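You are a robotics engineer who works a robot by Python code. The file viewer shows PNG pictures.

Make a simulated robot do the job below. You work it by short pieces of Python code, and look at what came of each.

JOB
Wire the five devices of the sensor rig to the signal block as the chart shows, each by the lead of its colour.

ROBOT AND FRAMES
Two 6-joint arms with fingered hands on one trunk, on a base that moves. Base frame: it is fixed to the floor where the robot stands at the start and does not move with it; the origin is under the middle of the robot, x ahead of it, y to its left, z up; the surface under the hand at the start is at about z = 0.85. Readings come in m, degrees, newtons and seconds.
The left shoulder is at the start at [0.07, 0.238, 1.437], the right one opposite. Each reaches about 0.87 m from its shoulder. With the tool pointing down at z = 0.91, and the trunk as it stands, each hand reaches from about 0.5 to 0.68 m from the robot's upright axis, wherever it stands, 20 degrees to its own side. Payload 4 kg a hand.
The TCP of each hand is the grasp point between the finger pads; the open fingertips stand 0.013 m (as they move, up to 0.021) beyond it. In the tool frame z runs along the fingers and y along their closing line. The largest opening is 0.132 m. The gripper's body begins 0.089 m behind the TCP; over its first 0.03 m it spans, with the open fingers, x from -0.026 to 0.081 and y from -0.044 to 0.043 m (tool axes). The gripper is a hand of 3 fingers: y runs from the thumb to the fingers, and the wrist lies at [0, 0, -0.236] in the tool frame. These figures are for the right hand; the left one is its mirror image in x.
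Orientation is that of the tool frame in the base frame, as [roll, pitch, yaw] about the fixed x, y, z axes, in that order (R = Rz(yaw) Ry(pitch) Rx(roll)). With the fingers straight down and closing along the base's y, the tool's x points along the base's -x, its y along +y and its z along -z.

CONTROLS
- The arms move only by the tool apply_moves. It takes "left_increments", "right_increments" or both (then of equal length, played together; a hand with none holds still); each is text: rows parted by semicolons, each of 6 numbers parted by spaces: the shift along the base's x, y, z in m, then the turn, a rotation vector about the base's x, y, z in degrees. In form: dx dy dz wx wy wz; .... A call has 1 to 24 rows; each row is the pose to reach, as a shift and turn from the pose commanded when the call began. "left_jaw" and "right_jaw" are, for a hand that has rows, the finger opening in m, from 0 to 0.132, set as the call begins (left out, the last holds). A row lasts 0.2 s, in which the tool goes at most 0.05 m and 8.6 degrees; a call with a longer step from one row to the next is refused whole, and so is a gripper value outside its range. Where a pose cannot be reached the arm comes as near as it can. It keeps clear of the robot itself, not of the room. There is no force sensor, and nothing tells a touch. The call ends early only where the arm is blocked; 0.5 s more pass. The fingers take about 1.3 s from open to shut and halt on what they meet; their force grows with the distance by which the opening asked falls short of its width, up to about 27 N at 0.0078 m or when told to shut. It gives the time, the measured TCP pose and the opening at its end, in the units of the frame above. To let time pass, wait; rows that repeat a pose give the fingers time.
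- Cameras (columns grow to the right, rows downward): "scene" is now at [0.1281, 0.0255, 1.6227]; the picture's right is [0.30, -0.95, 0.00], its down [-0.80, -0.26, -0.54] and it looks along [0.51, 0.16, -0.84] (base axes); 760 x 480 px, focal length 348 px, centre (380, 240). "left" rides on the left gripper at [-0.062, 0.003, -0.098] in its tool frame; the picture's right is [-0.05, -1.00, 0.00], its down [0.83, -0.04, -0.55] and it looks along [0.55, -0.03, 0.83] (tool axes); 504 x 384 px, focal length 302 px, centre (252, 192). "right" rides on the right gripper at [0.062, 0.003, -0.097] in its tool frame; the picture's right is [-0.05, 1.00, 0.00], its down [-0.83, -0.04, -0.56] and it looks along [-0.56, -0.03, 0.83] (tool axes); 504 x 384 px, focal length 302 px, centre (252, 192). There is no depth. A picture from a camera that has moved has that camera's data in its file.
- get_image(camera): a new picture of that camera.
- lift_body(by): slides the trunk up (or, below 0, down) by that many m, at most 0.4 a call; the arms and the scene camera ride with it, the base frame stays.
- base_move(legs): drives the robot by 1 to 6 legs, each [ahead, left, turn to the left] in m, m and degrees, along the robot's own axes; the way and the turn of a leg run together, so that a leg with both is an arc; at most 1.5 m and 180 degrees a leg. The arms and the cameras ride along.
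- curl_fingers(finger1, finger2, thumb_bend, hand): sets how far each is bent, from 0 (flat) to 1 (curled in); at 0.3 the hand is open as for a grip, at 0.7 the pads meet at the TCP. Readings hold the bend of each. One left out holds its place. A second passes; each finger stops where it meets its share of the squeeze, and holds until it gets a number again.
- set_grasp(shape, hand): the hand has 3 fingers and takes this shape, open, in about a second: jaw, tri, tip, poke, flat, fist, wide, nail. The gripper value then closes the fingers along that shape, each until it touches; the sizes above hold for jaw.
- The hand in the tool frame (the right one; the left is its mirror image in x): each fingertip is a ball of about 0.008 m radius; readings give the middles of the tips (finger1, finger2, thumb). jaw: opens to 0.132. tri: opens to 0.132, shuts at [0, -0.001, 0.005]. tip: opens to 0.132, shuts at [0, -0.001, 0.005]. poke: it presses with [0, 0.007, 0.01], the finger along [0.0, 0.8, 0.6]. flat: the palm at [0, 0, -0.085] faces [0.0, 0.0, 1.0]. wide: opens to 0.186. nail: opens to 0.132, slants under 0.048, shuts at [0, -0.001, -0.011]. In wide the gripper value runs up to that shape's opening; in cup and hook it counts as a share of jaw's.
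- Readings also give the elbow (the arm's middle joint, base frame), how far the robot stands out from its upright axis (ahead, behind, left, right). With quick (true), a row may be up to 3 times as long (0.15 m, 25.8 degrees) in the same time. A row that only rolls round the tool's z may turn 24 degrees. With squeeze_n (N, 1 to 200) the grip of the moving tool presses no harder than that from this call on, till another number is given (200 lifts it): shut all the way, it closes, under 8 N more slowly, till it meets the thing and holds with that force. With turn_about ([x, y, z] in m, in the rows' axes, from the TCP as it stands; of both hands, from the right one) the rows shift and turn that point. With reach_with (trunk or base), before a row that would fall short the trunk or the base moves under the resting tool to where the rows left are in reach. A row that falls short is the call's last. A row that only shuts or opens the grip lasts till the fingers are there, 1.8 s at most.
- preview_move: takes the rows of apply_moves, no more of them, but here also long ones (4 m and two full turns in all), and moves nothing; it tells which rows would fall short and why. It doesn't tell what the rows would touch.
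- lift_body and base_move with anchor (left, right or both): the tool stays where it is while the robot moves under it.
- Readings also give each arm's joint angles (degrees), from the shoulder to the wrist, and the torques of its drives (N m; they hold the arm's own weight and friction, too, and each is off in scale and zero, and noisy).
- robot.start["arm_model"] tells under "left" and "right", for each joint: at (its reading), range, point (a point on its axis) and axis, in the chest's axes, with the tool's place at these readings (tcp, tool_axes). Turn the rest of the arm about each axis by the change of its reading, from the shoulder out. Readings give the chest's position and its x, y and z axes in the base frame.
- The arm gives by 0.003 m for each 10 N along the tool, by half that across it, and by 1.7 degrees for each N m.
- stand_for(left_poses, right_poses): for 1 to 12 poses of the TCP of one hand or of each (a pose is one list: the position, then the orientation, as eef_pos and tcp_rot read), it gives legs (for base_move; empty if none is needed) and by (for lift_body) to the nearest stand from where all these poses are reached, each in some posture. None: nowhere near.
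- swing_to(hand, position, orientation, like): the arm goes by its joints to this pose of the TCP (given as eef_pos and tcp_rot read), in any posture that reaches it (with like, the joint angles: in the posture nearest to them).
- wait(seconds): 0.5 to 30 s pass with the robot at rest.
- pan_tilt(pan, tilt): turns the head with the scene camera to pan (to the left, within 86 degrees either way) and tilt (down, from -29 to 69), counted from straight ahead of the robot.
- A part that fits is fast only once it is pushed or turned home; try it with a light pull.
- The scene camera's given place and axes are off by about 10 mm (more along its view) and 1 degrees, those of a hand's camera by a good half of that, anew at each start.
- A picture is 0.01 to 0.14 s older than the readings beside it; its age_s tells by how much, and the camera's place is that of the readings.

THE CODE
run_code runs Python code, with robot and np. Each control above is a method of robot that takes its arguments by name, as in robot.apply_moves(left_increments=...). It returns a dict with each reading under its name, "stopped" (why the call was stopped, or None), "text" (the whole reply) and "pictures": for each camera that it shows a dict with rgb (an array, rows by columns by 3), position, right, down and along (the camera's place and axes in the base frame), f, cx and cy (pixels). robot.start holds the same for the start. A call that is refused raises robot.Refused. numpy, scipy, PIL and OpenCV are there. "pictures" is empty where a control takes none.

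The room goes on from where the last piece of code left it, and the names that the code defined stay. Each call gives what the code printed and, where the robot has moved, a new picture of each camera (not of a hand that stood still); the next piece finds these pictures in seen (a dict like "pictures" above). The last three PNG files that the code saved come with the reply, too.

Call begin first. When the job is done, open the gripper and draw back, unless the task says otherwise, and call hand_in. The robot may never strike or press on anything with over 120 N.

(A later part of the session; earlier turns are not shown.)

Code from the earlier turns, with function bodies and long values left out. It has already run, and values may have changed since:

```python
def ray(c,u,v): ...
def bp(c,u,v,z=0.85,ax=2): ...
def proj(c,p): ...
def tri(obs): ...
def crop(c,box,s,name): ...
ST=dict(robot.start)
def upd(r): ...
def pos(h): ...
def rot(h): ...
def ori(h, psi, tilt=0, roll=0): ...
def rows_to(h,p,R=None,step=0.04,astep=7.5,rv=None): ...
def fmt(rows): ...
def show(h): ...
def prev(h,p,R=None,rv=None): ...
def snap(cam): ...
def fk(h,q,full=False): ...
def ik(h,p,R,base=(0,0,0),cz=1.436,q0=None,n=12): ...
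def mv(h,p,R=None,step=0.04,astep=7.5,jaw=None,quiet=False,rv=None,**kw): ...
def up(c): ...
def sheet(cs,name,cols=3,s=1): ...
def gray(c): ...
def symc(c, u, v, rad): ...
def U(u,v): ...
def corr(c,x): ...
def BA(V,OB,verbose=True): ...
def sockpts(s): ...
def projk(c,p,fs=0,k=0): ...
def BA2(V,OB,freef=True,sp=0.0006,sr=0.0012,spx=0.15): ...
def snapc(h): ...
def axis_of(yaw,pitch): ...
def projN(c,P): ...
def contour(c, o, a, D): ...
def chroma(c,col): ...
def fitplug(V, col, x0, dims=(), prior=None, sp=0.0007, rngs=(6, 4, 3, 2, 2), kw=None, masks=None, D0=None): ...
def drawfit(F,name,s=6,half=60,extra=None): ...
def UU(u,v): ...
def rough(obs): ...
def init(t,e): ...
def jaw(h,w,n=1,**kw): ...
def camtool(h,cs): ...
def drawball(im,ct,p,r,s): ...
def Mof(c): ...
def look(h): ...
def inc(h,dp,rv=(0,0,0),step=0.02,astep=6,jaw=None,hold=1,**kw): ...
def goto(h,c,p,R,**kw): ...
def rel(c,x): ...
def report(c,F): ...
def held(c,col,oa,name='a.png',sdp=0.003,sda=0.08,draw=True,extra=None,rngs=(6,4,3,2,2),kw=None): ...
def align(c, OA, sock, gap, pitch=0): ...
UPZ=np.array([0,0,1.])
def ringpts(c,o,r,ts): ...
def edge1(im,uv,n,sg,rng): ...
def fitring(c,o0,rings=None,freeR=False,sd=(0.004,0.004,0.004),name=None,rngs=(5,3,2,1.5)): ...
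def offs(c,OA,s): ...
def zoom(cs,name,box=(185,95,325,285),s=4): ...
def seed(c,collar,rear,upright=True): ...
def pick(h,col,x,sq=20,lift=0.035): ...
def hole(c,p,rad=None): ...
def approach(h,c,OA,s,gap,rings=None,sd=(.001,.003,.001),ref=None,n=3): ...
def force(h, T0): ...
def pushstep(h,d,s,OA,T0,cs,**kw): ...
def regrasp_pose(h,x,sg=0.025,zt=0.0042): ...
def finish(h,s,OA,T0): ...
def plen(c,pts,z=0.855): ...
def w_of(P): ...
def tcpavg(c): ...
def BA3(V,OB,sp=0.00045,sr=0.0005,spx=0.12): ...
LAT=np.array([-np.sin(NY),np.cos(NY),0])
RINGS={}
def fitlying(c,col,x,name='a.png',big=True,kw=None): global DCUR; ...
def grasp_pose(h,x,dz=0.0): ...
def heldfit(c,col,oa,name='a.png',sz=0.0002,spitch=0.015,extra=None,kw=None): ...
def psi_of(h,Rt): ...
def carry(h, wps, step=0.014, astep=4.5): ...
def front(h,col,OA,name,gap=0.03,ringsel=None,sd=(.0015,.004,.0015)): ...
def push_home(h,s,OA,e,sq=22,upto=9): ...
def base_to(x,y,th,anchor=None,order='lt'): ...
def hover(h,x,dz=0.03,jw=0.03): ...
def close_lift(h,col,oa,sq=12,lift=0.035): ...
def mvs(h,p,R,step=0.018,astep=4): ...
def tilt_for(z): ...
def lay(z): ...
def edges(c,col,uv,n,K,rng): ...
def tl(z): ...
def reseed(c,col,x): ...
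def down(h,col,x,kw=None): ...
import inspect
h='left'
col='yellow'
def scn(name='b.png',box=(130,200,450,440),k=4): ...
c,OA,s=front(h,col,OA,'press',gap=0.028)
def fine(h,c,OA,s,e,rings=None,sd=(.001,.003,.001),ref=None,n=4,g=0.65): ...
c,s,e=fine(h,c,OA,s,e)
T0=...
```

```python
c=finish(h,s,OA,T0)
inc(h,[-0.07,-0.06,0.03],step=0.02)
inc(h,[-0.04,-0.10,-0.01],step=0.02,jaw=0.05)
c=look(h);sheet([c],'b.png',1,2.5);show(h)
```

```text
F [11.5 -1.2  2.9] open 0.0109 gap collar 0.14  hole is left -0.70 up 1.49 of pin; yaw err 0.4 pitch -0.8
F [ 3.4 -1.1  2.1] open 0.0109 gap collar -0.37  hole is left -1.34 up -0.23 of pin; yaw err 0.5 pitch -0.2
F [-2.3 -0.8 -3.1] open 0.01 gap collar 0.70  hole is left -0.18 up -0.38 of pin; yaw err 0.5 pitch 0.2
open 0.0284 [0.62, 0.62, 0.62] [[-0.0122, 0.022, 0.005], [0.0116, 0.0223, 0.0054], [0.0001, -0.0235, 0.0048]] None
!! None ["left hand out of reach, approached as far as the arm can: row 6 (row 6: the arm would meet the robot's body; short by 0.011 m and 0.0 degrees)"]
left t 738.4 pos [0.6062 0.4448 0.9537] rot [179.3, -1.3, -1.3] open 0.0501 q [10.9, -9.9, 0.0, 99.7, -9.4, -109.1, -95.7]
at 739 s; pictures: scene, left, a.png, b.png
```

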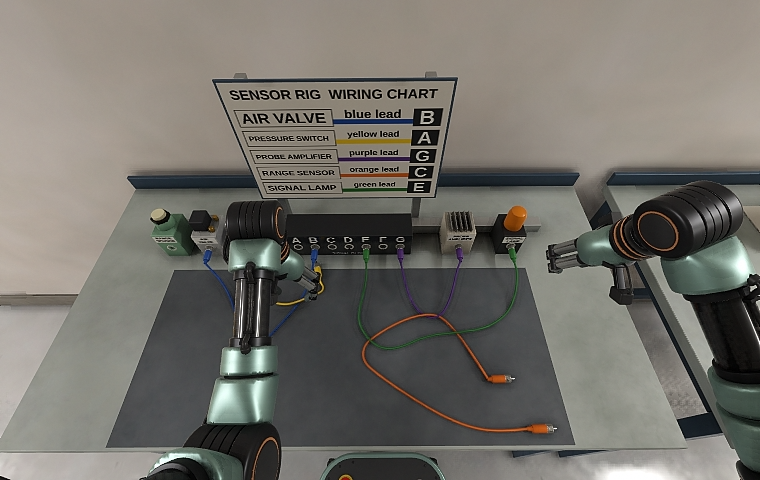

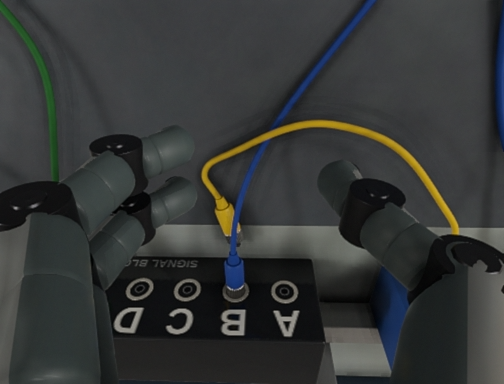

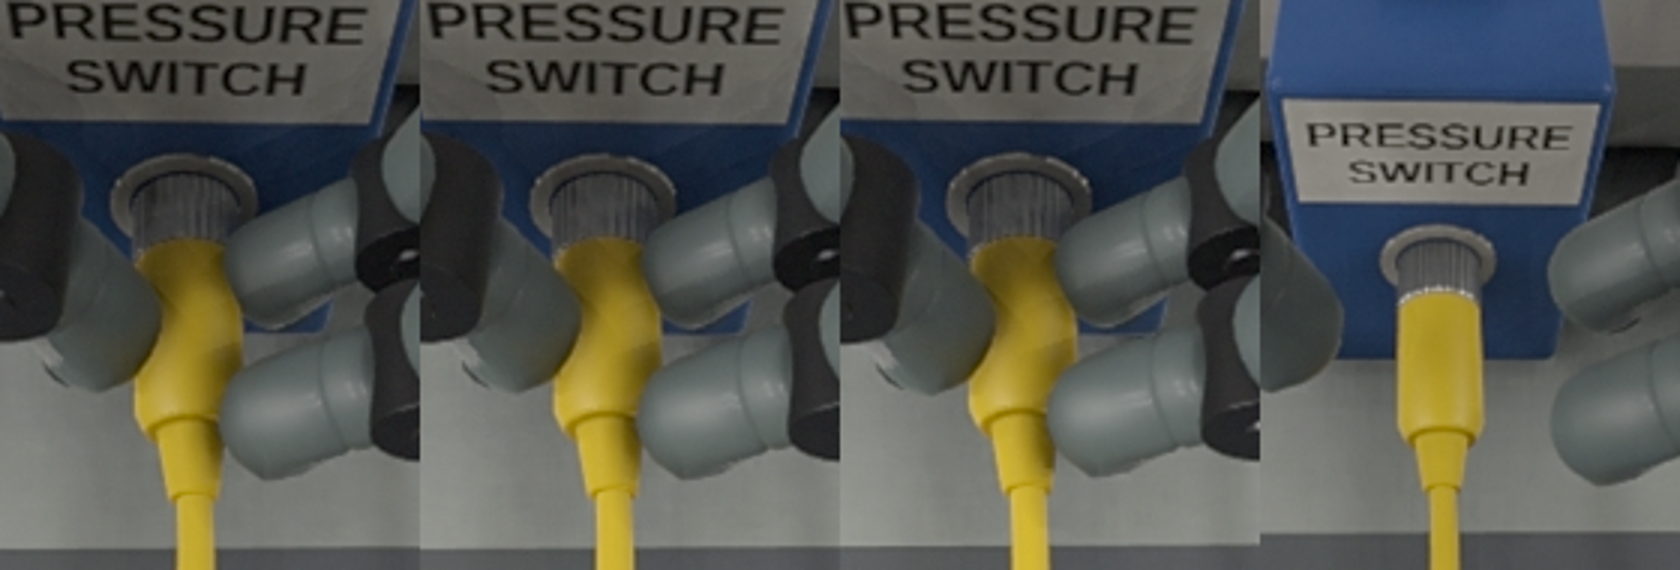

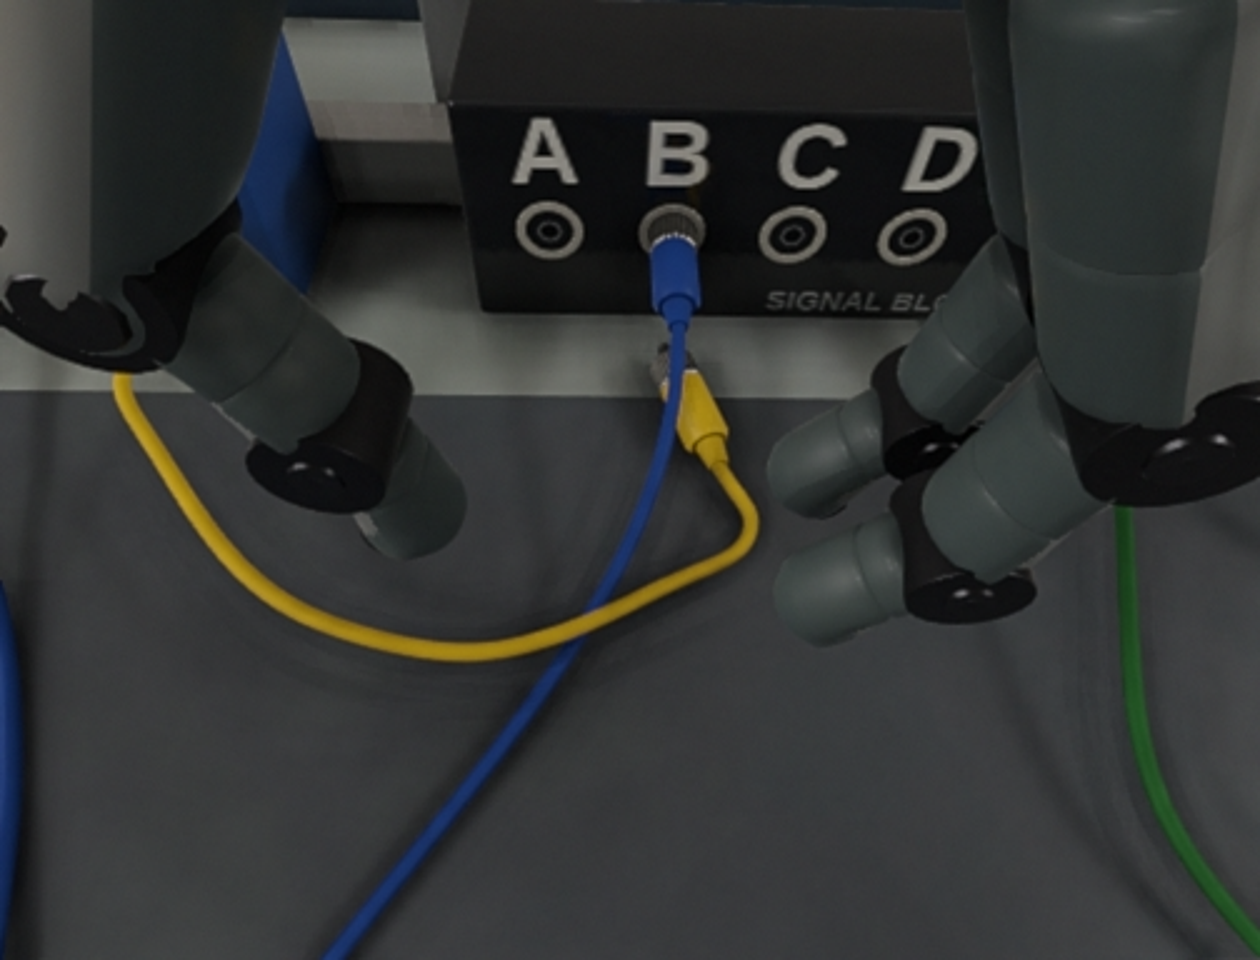

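```python
cA=c
base_to(0.135,0.15,3,anchor='left')
mv(h,[0.635,0.385,0.925],ori(h,5,2),step=0.02)
cB=look(h);sheet([cB],'b.png',1,2.5);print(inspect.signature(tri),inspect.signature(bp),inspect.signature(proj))
```

```text
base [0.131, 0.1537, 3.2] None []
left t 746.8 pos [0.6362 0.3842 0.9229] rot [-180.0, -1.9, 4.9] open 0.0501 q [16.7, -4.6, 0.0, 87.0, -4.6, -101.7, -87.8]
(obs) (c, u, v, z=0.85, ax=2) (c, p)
at 747 s; pictures: scene, right, left, b.png
```

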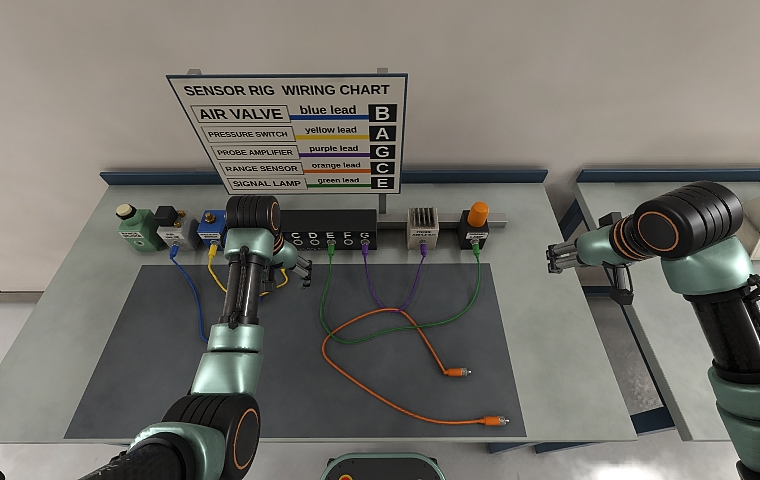

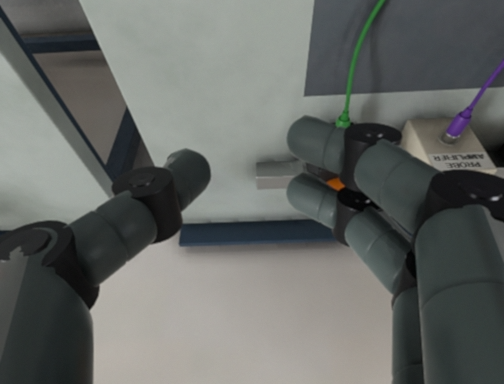

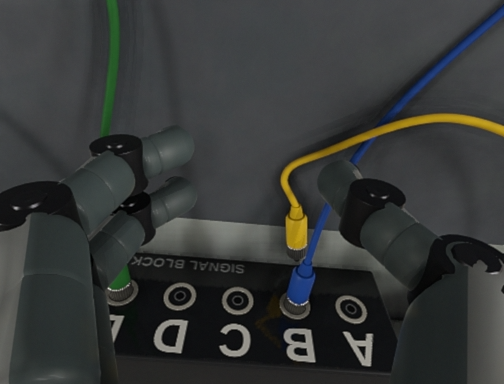

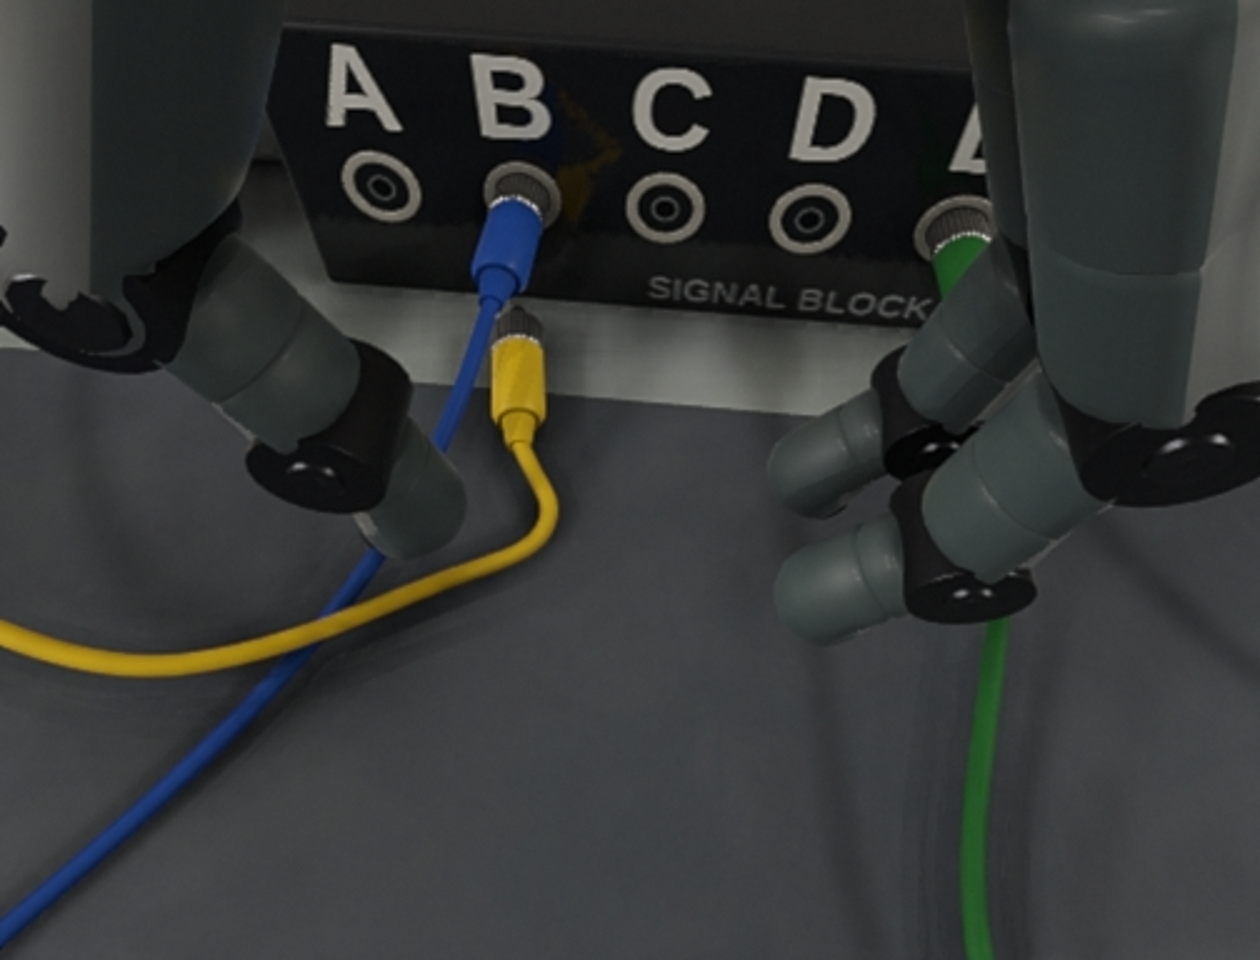

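```python
for u,v in [(150,665),(330,625),(550,520),(518,440),(518,312)]:
    print((u,v),[np.round(bp(cB,*UU(u/2.5,v/2.5),z)[:2],3).tolist() for z in (0.857,0.875)])
for u,v in [(250,580),(460,652),(600,620)]:
    print('A',(u,v),[np.round(bp(cA,*UU(u/2.5,v/2.5),z)[:2],3).tolist() for z in (0.857,0.875)])
mv(h,[0.63,0.505,0.935],ori(h,-72,0),step=0.025,jaw=0.035)
c=look(h);sheet([c],'b.png',1,2.5);sc=scn('c.png',(110,190,430,430),3)
```

```text
(150, 665) [[0.621, 0.488], [0.615, 0.476]]
(330, 625) [[0.636, 0.451], [0.629, 0.443]]
(550, 520) [[0.673, 0.406], [0.662, 0.403]]
(518, 440) [[0.698, 0.42], [0.684, 0.415]]
(518, 312) [[0.749, 0.432], [0.73, 0.426]]
A (250, 580) [[0.639, 0.549], [0.63, 0.539]]
A (460, 652) [[0.619, 0.486], [0.612, 0.482]]
A (600, 620) [[0.631, 0.448], [0.622, 0.448]]
left t 750.3 pos [0.6287 0.5047 0.9348] rot [180.0, -0.3, -72.1] open 0.0343 q [18.8, 14.0, 0.0, 84.5, 13.8, -103.3, -166.3]
at 750 s; pictures: scene, left, b.png, c.png
```

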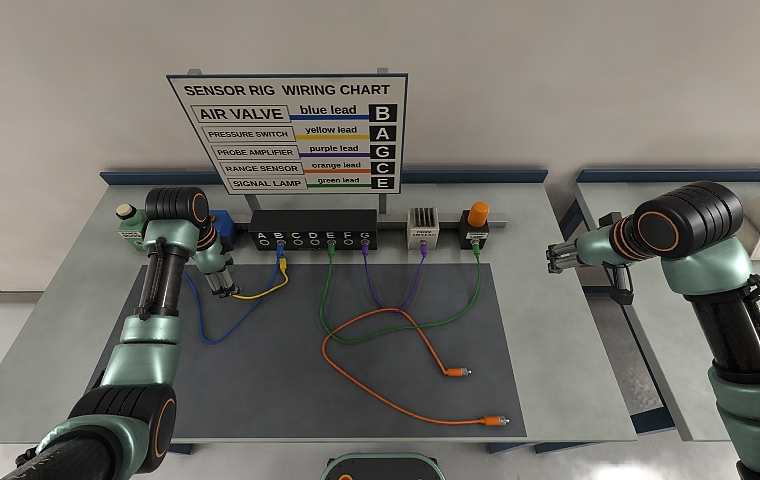

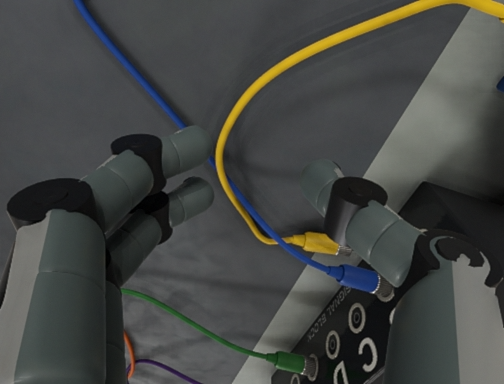

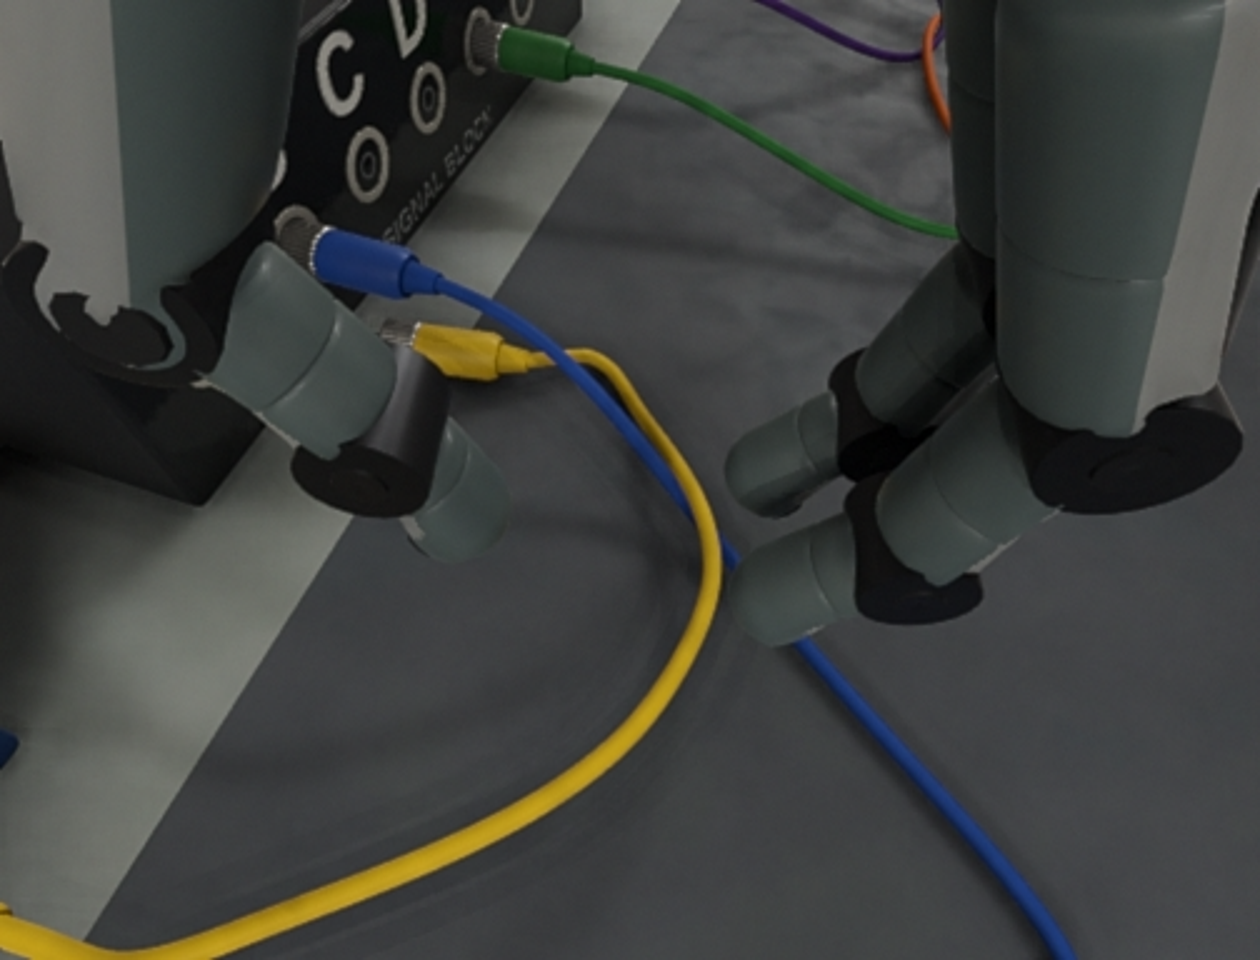

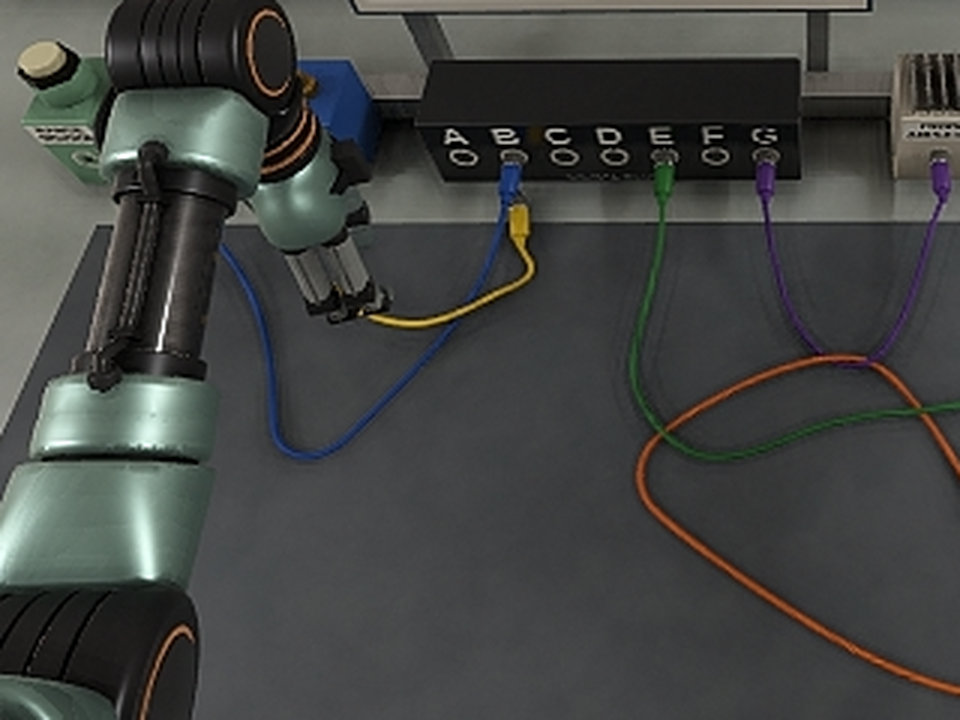

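```python
def curve3d(c1,pts1,c2,pts2):
    # pts in raw pixels; for each point of pts1 find z so that it projects on polyline pts2
    P=np.array(pts2,float);t=np.linspace(0,1,40)[:,None];D=np.vstack([P[i]*(1-t)+P[i+1]*t for i in range(len(P)-1)])
    for q in pts1:
        best=min(((np.min(np.linalg.norm(D-np.array(proj(c2,bp(c1,*q,z)))[:2],axis=1)),z) for z in np.arange(0.852,0.92,0.001)))
        print(np.round(q),np.round(bp(c1,*q,best[1]),3),round(best[0],1))
U=lambda u,v:UU(u/2.5,v/2.5)
curve3d(c,[U(690,490),U(712,570),U(680,670),U(610,755),U(500,825),U(350,888)],cA,[U(*q) for q in [(122,380),(165,465),(215,540),(260,588),(340,630),(410,649),(470,652),(540,640),(600,618),(680,580),(740,548)]])
curve3d(c,[U(690,490),U(712,570),U(680,670),U(610,755)],cB,[U(*q) for q in [(0,632),(70,657),(150,666),(240,652),(330,625),(420,590),(520,550)]])
print([np.round(bp(c,*U(*q),0.855),3) for q in [(730,560),(810,655),(930,785),(1060,945)]])
```

```text
[228. 188.] [0.629 0.449 0.86 ] 0.3
[219. 156.] [0.616 0.476 0.87 ] 0.3
[232. 116.] [0.614 0.506 0.878] 0.0
[260.  82.] [0.621 0.53  0.887] 1.5
[304.  54.] [0.637 0.547 0.874] 0.3
[364.  29.] [0.657 0.568 0.878] 0.1
[228. 188.] [0.629 0.454 0.867] 0.2
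[219. 156.] [0.615 0.478 0.873] 0.3
[232. 116.] [0.614 0.506 0.878] 4.5
[260.  82.] [0.624 0.522 0.852] 1.5
[array([0.613, 0.463, 0.855]), array([0.586, 0.482, 0.855]), array([0.553, 0.502, 0.855]), array([0.523, 0.524, 0.855])]
at 750 s; pictures: none, as the robot has not moved
```

```python
mv(h,[0.616,0.515,0.905],ori(h,-76,0),step=0.012);c1=look(h)
T0=np.array(ST[h+'_joint torques'])
inc(h,[0,0,0.8675-pos(h)[2]],step=0.008);c2=look(h);print(force(h,T0))
jaw(h,0.0,n=3,squeeze_n=10);c=look(h)
sheet([c1,c2,c],'a.png',3,1.3)
```

```text
left t 751.4 pos [0.6166 0.5145 0.9045] rot [179.7, 0.0, -75.7] open 0.0343 q [16.1, 15.1, 0.0, 82.4, 14.7, -98.8, -170.7]
[-0.1 -0.5  0.4]
open 0.0002 [0.72, 0.73, 0.7] [[-0.0118, 0.0018, 0.0064], [0.0118, -0.0011, 0.0034], [0.0005, -0.0032, 0.0037]] None
at 755 s; pictures: scene, left, a.png
```

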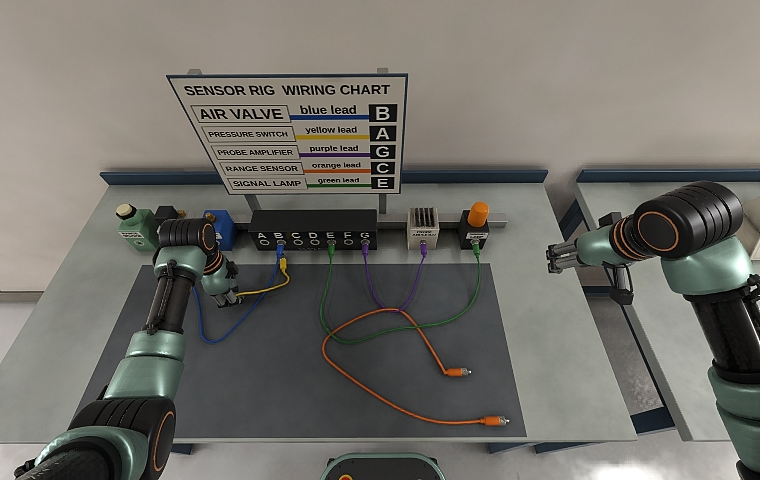

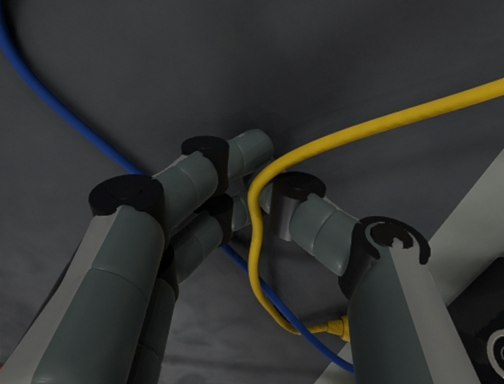

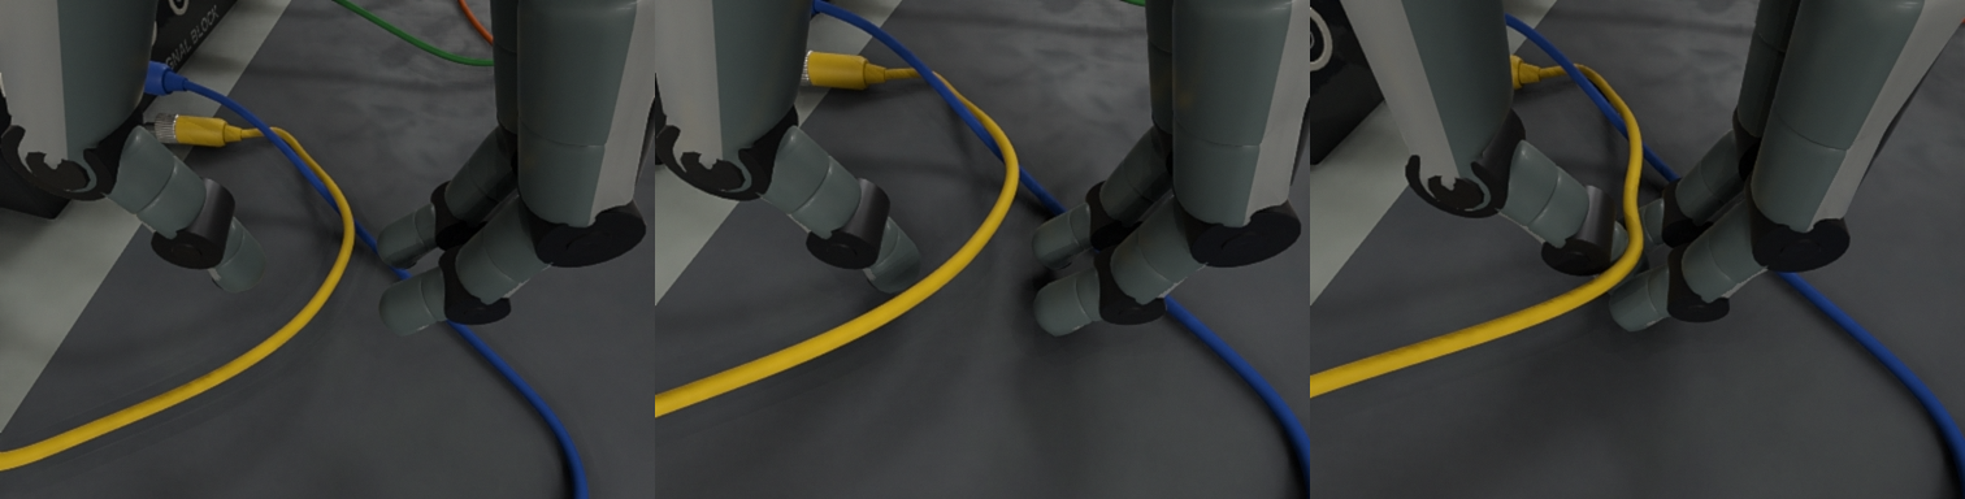

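```python
inc(h,[0,0,0.010],step=0.005);T0=np.array(ST[h+'_joint torques']);cs=[]
for tgt,dy in [((0.605,0.49),3),((0.595,0.465),6),((0.585,0.44),8)]:
    inc(h,np.r_[np.array(tgt)-pos(h)[:2],0],[0,0,dy],step=0.007);cs.append(look(h));F=force(h,T0);print(pos(h),F)
    if np.linalg.norm(F[:2])>2.5: break
sheet(cs,'a.png',3,1.3)
```

```text
[0.6055 0.4915 0.8797] [-1.7 -3.1 -2.5]
at 757 s; pictures: scene, left, a.png
```

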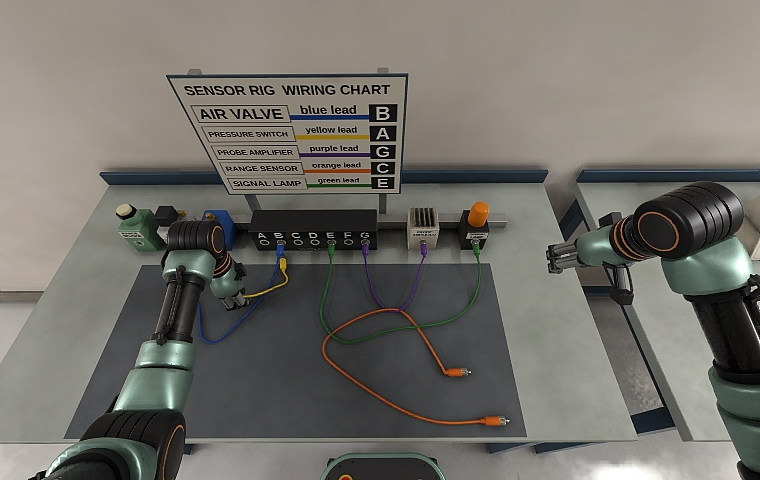

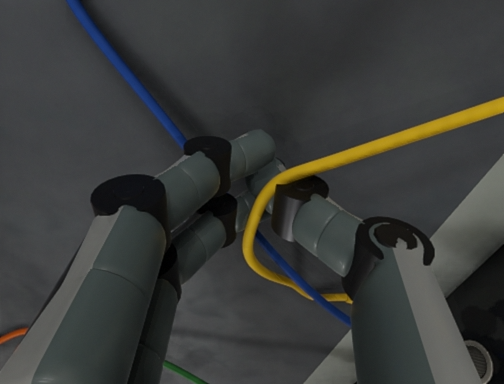

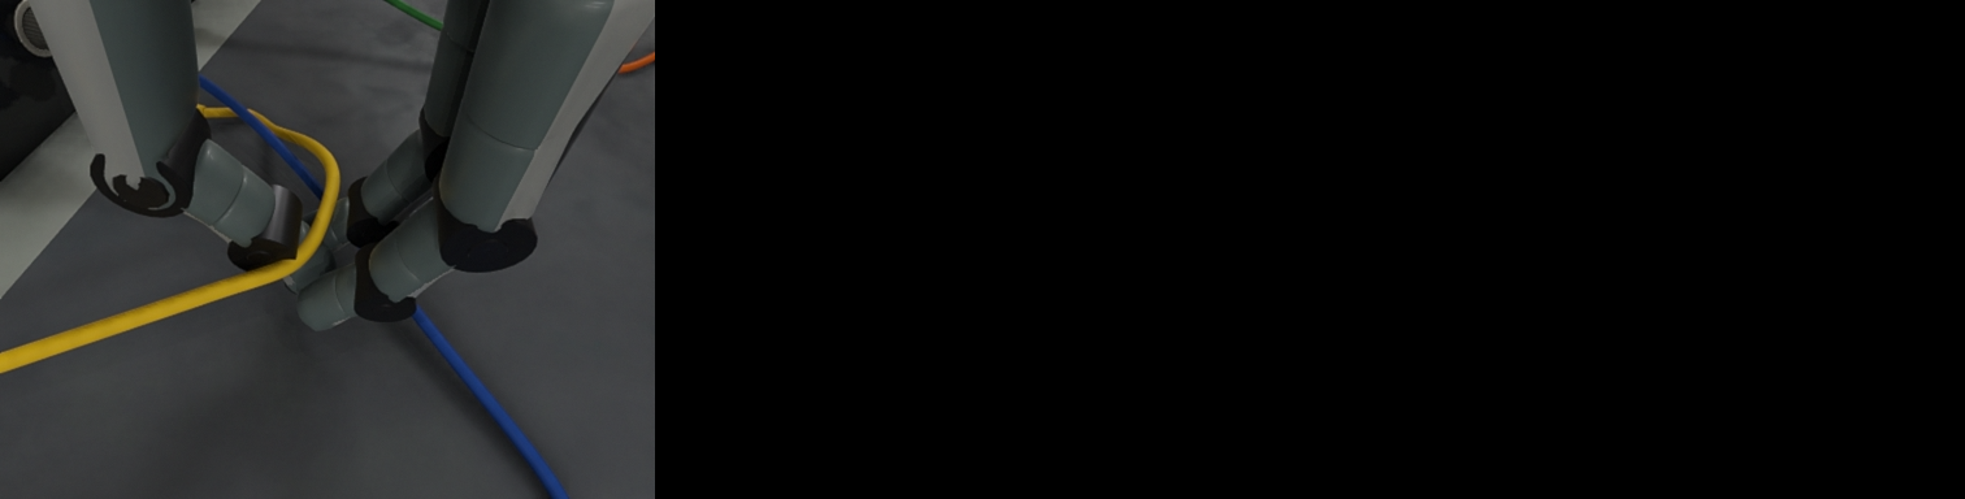

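```python
inc(h,[0.004,0.004,0],step=0.004);print(force(h,T0));cs=[look(h)]
jaw(h,0.004,n=3);print(force(h,T0));cs.append(look(h))
inc(h,[-0.005,-0.008,0],step=0.003);print(pos(h),force(h,T0));cs.append(look(h))
sheet(cs,'a.png',3,1.3);zoom(cs,'b.png',(180,100,340,300),3)
```

```text
[ 0.4 -0.9 -0.7]
open 0.0027 [0.68, 0.69, 0.69] [[-0.0115, 0.0101, 0.0059], [0.0115, 0.009, 0.0051], [0.0003, -0.0114, 0.004]] None
[ 0.5 -0.6  0.1]
[0.6053 0.4871 0.8788] [-0.5 -1.6  1. ]
at 761 s; pictures: scene, left, a.png, b.png
```

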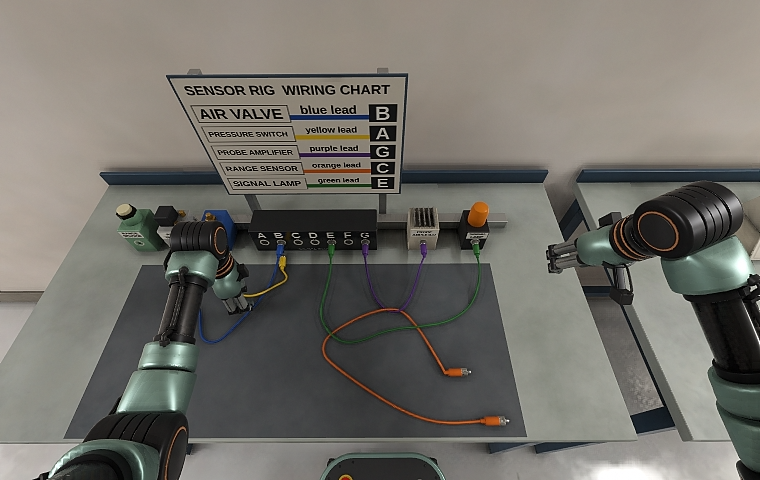

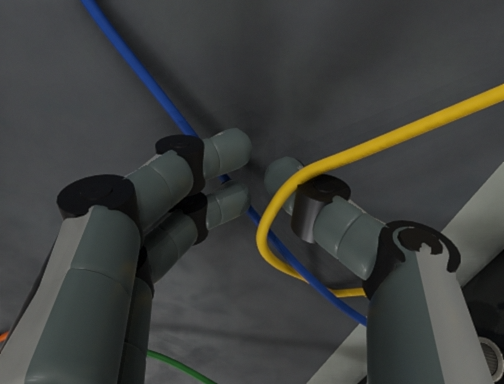

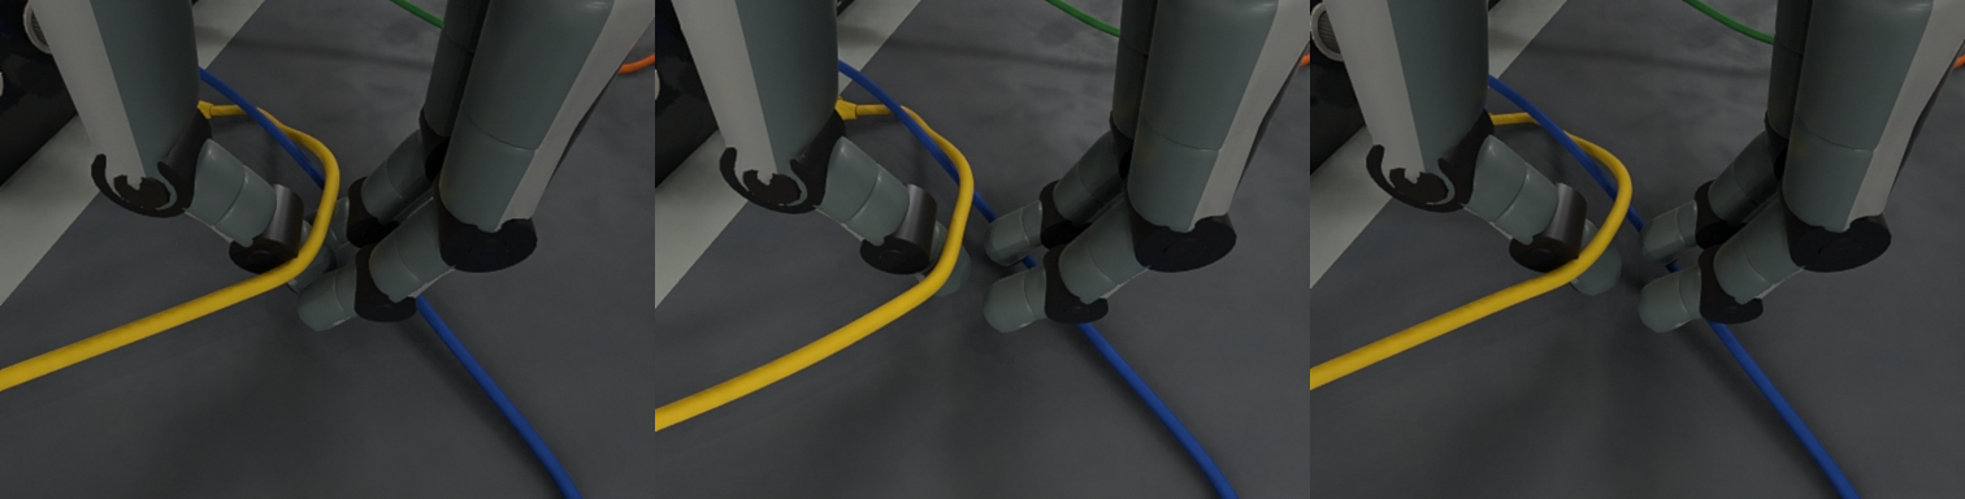

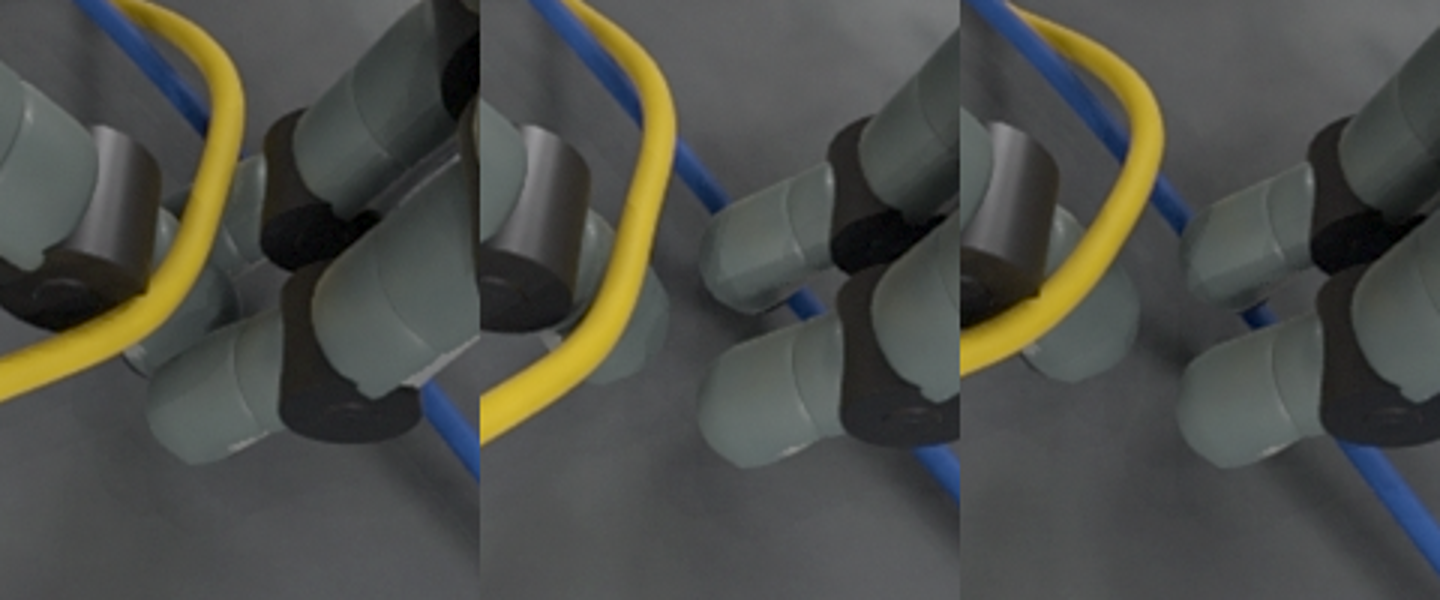

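```python
inc(h,[0.008,0.014,0],step=0.005)
inc(h,[0,0,-0.006],step=0.004)
jaw(h,0.05,n=3);cs=[look(h)]
inc(h,[-0.006,0,0.06],step=0.01);cs.append(look(h))
mv(h,[0.66,0.40,0.93],ori(h,20,0),step=0.025,jaw=0.03)
c=look(h);sheet(cs,'a.png',2,1.3);sheet([c],'b.png',1,2.5)
```

```text
open 0.0499 [0.55, 0.55, 0.55] [[-0.0124, 0.0336, 0.0054], [0.0123, 0.0333, 0.0055], [-0.0003, -0.034, 0.0036]] None
left t 769.6 pos [0.6592 0.3999 0.9314] rot [-179.7, 0.0, 19.9] open 0.0302 q [22.9, -2.2, 0.0, 79.6, -2.3, -102.4, -72.6]
at 770 s; pictures: scene, left, a.png, b.png
```

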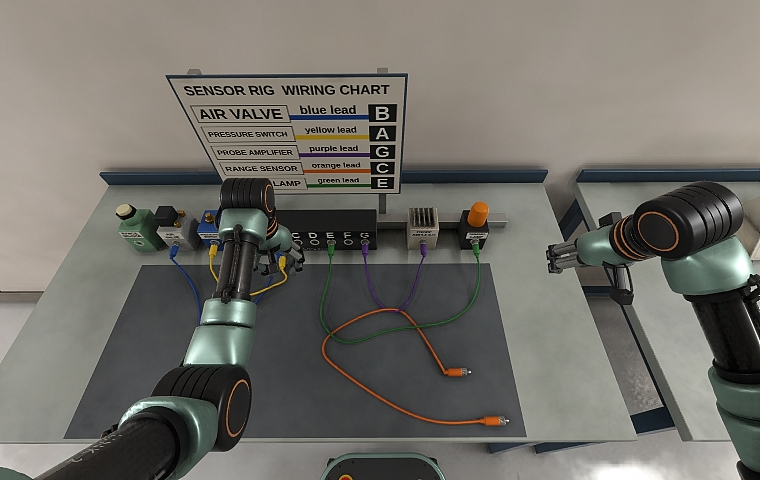

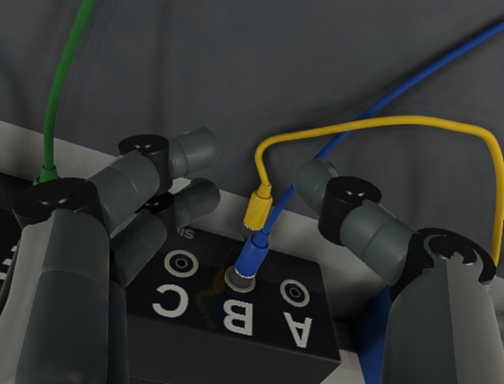

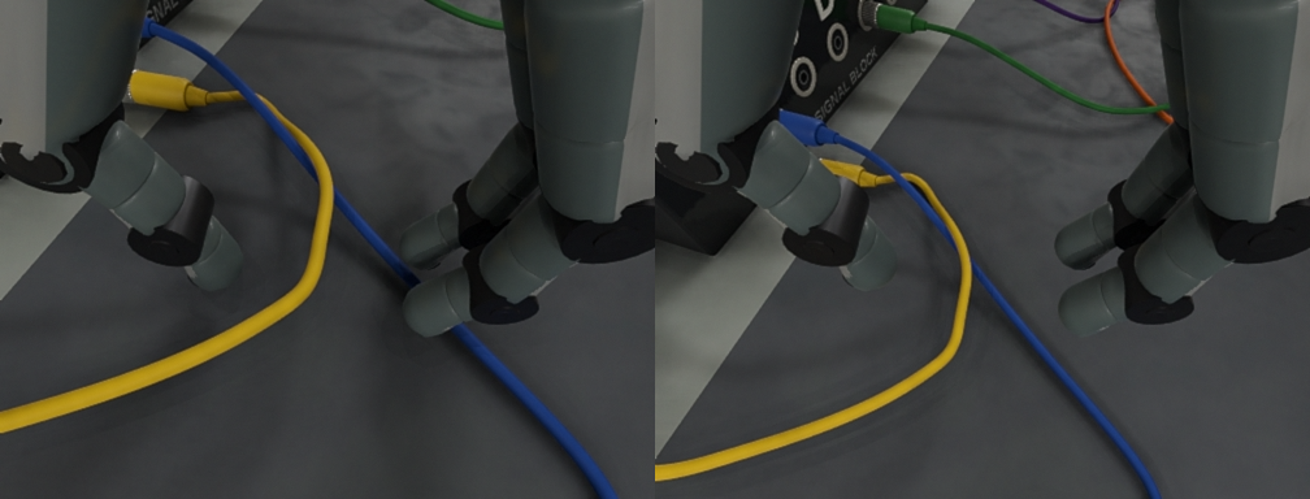

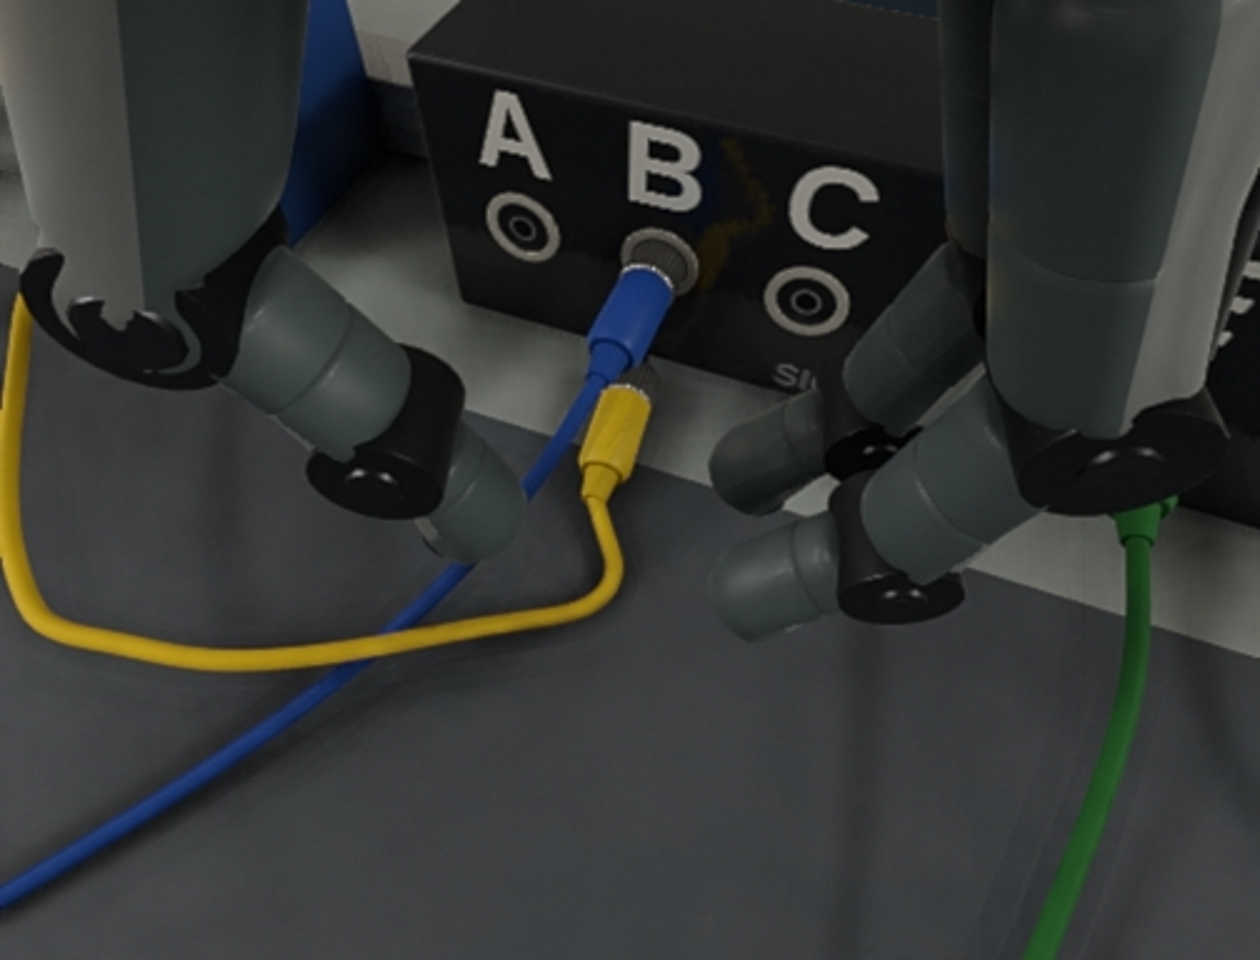

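```python
pts={k:bp(c,*U(*q),z) for k,q,z in [('relief',(597,497),0.859),('mid',(608,540),0.857),('corner',(612,585),0.856),('after',(560,615),0.856),('tip',(645,365),0.8595)]}
print({k:np.round(v,4) for k,v in pts.items()})
pm=(pts['mid']+pts['corner'])/2*0.3+pts['mid']*0.7
psi=25;lft=np.array([-np.sin(np.radians(psi)),np.cos(np.radians(psi)),0])
tgt=pm-lft*0.004
goto(h,c,np.r_[tgt[:2],0.898],ori(h,psi,0),step=0.012);jaw(h,0.018,n=2);c1=look(h)
T0=np.array(ST[h+'_joint torques'])
goto(h,c1,np.r_[tgt[:2],0.878],ori(h,psi,0),step=0.006);c=look(h);print(force(h,T0))
sheet([c1,c],'a.png',2,1.8)
```

```text
{'relief': array([0.7009, 0.4235, 0.859 ]), 'mid': array([0.6908, 0.4157, 0.857 ]), 'corner': array([0.6796, 0.4096, 0.856 ]), 'after': array([0.6668, 0.4182, 0.856 ]), 'tip': array([0.7504, 0.4298, 0.8595])}
open 0.0166 [0.67, 0.67, 0.66] [[-0.0124, 0.0138, 0.0042], [0.0128, 0.0133, 0.0046], [0.0001, -0.0115, 0.0024]] None
[ 0.2  0.4 -0.8]
at 773 s; pictures: scene, left, a.png
```

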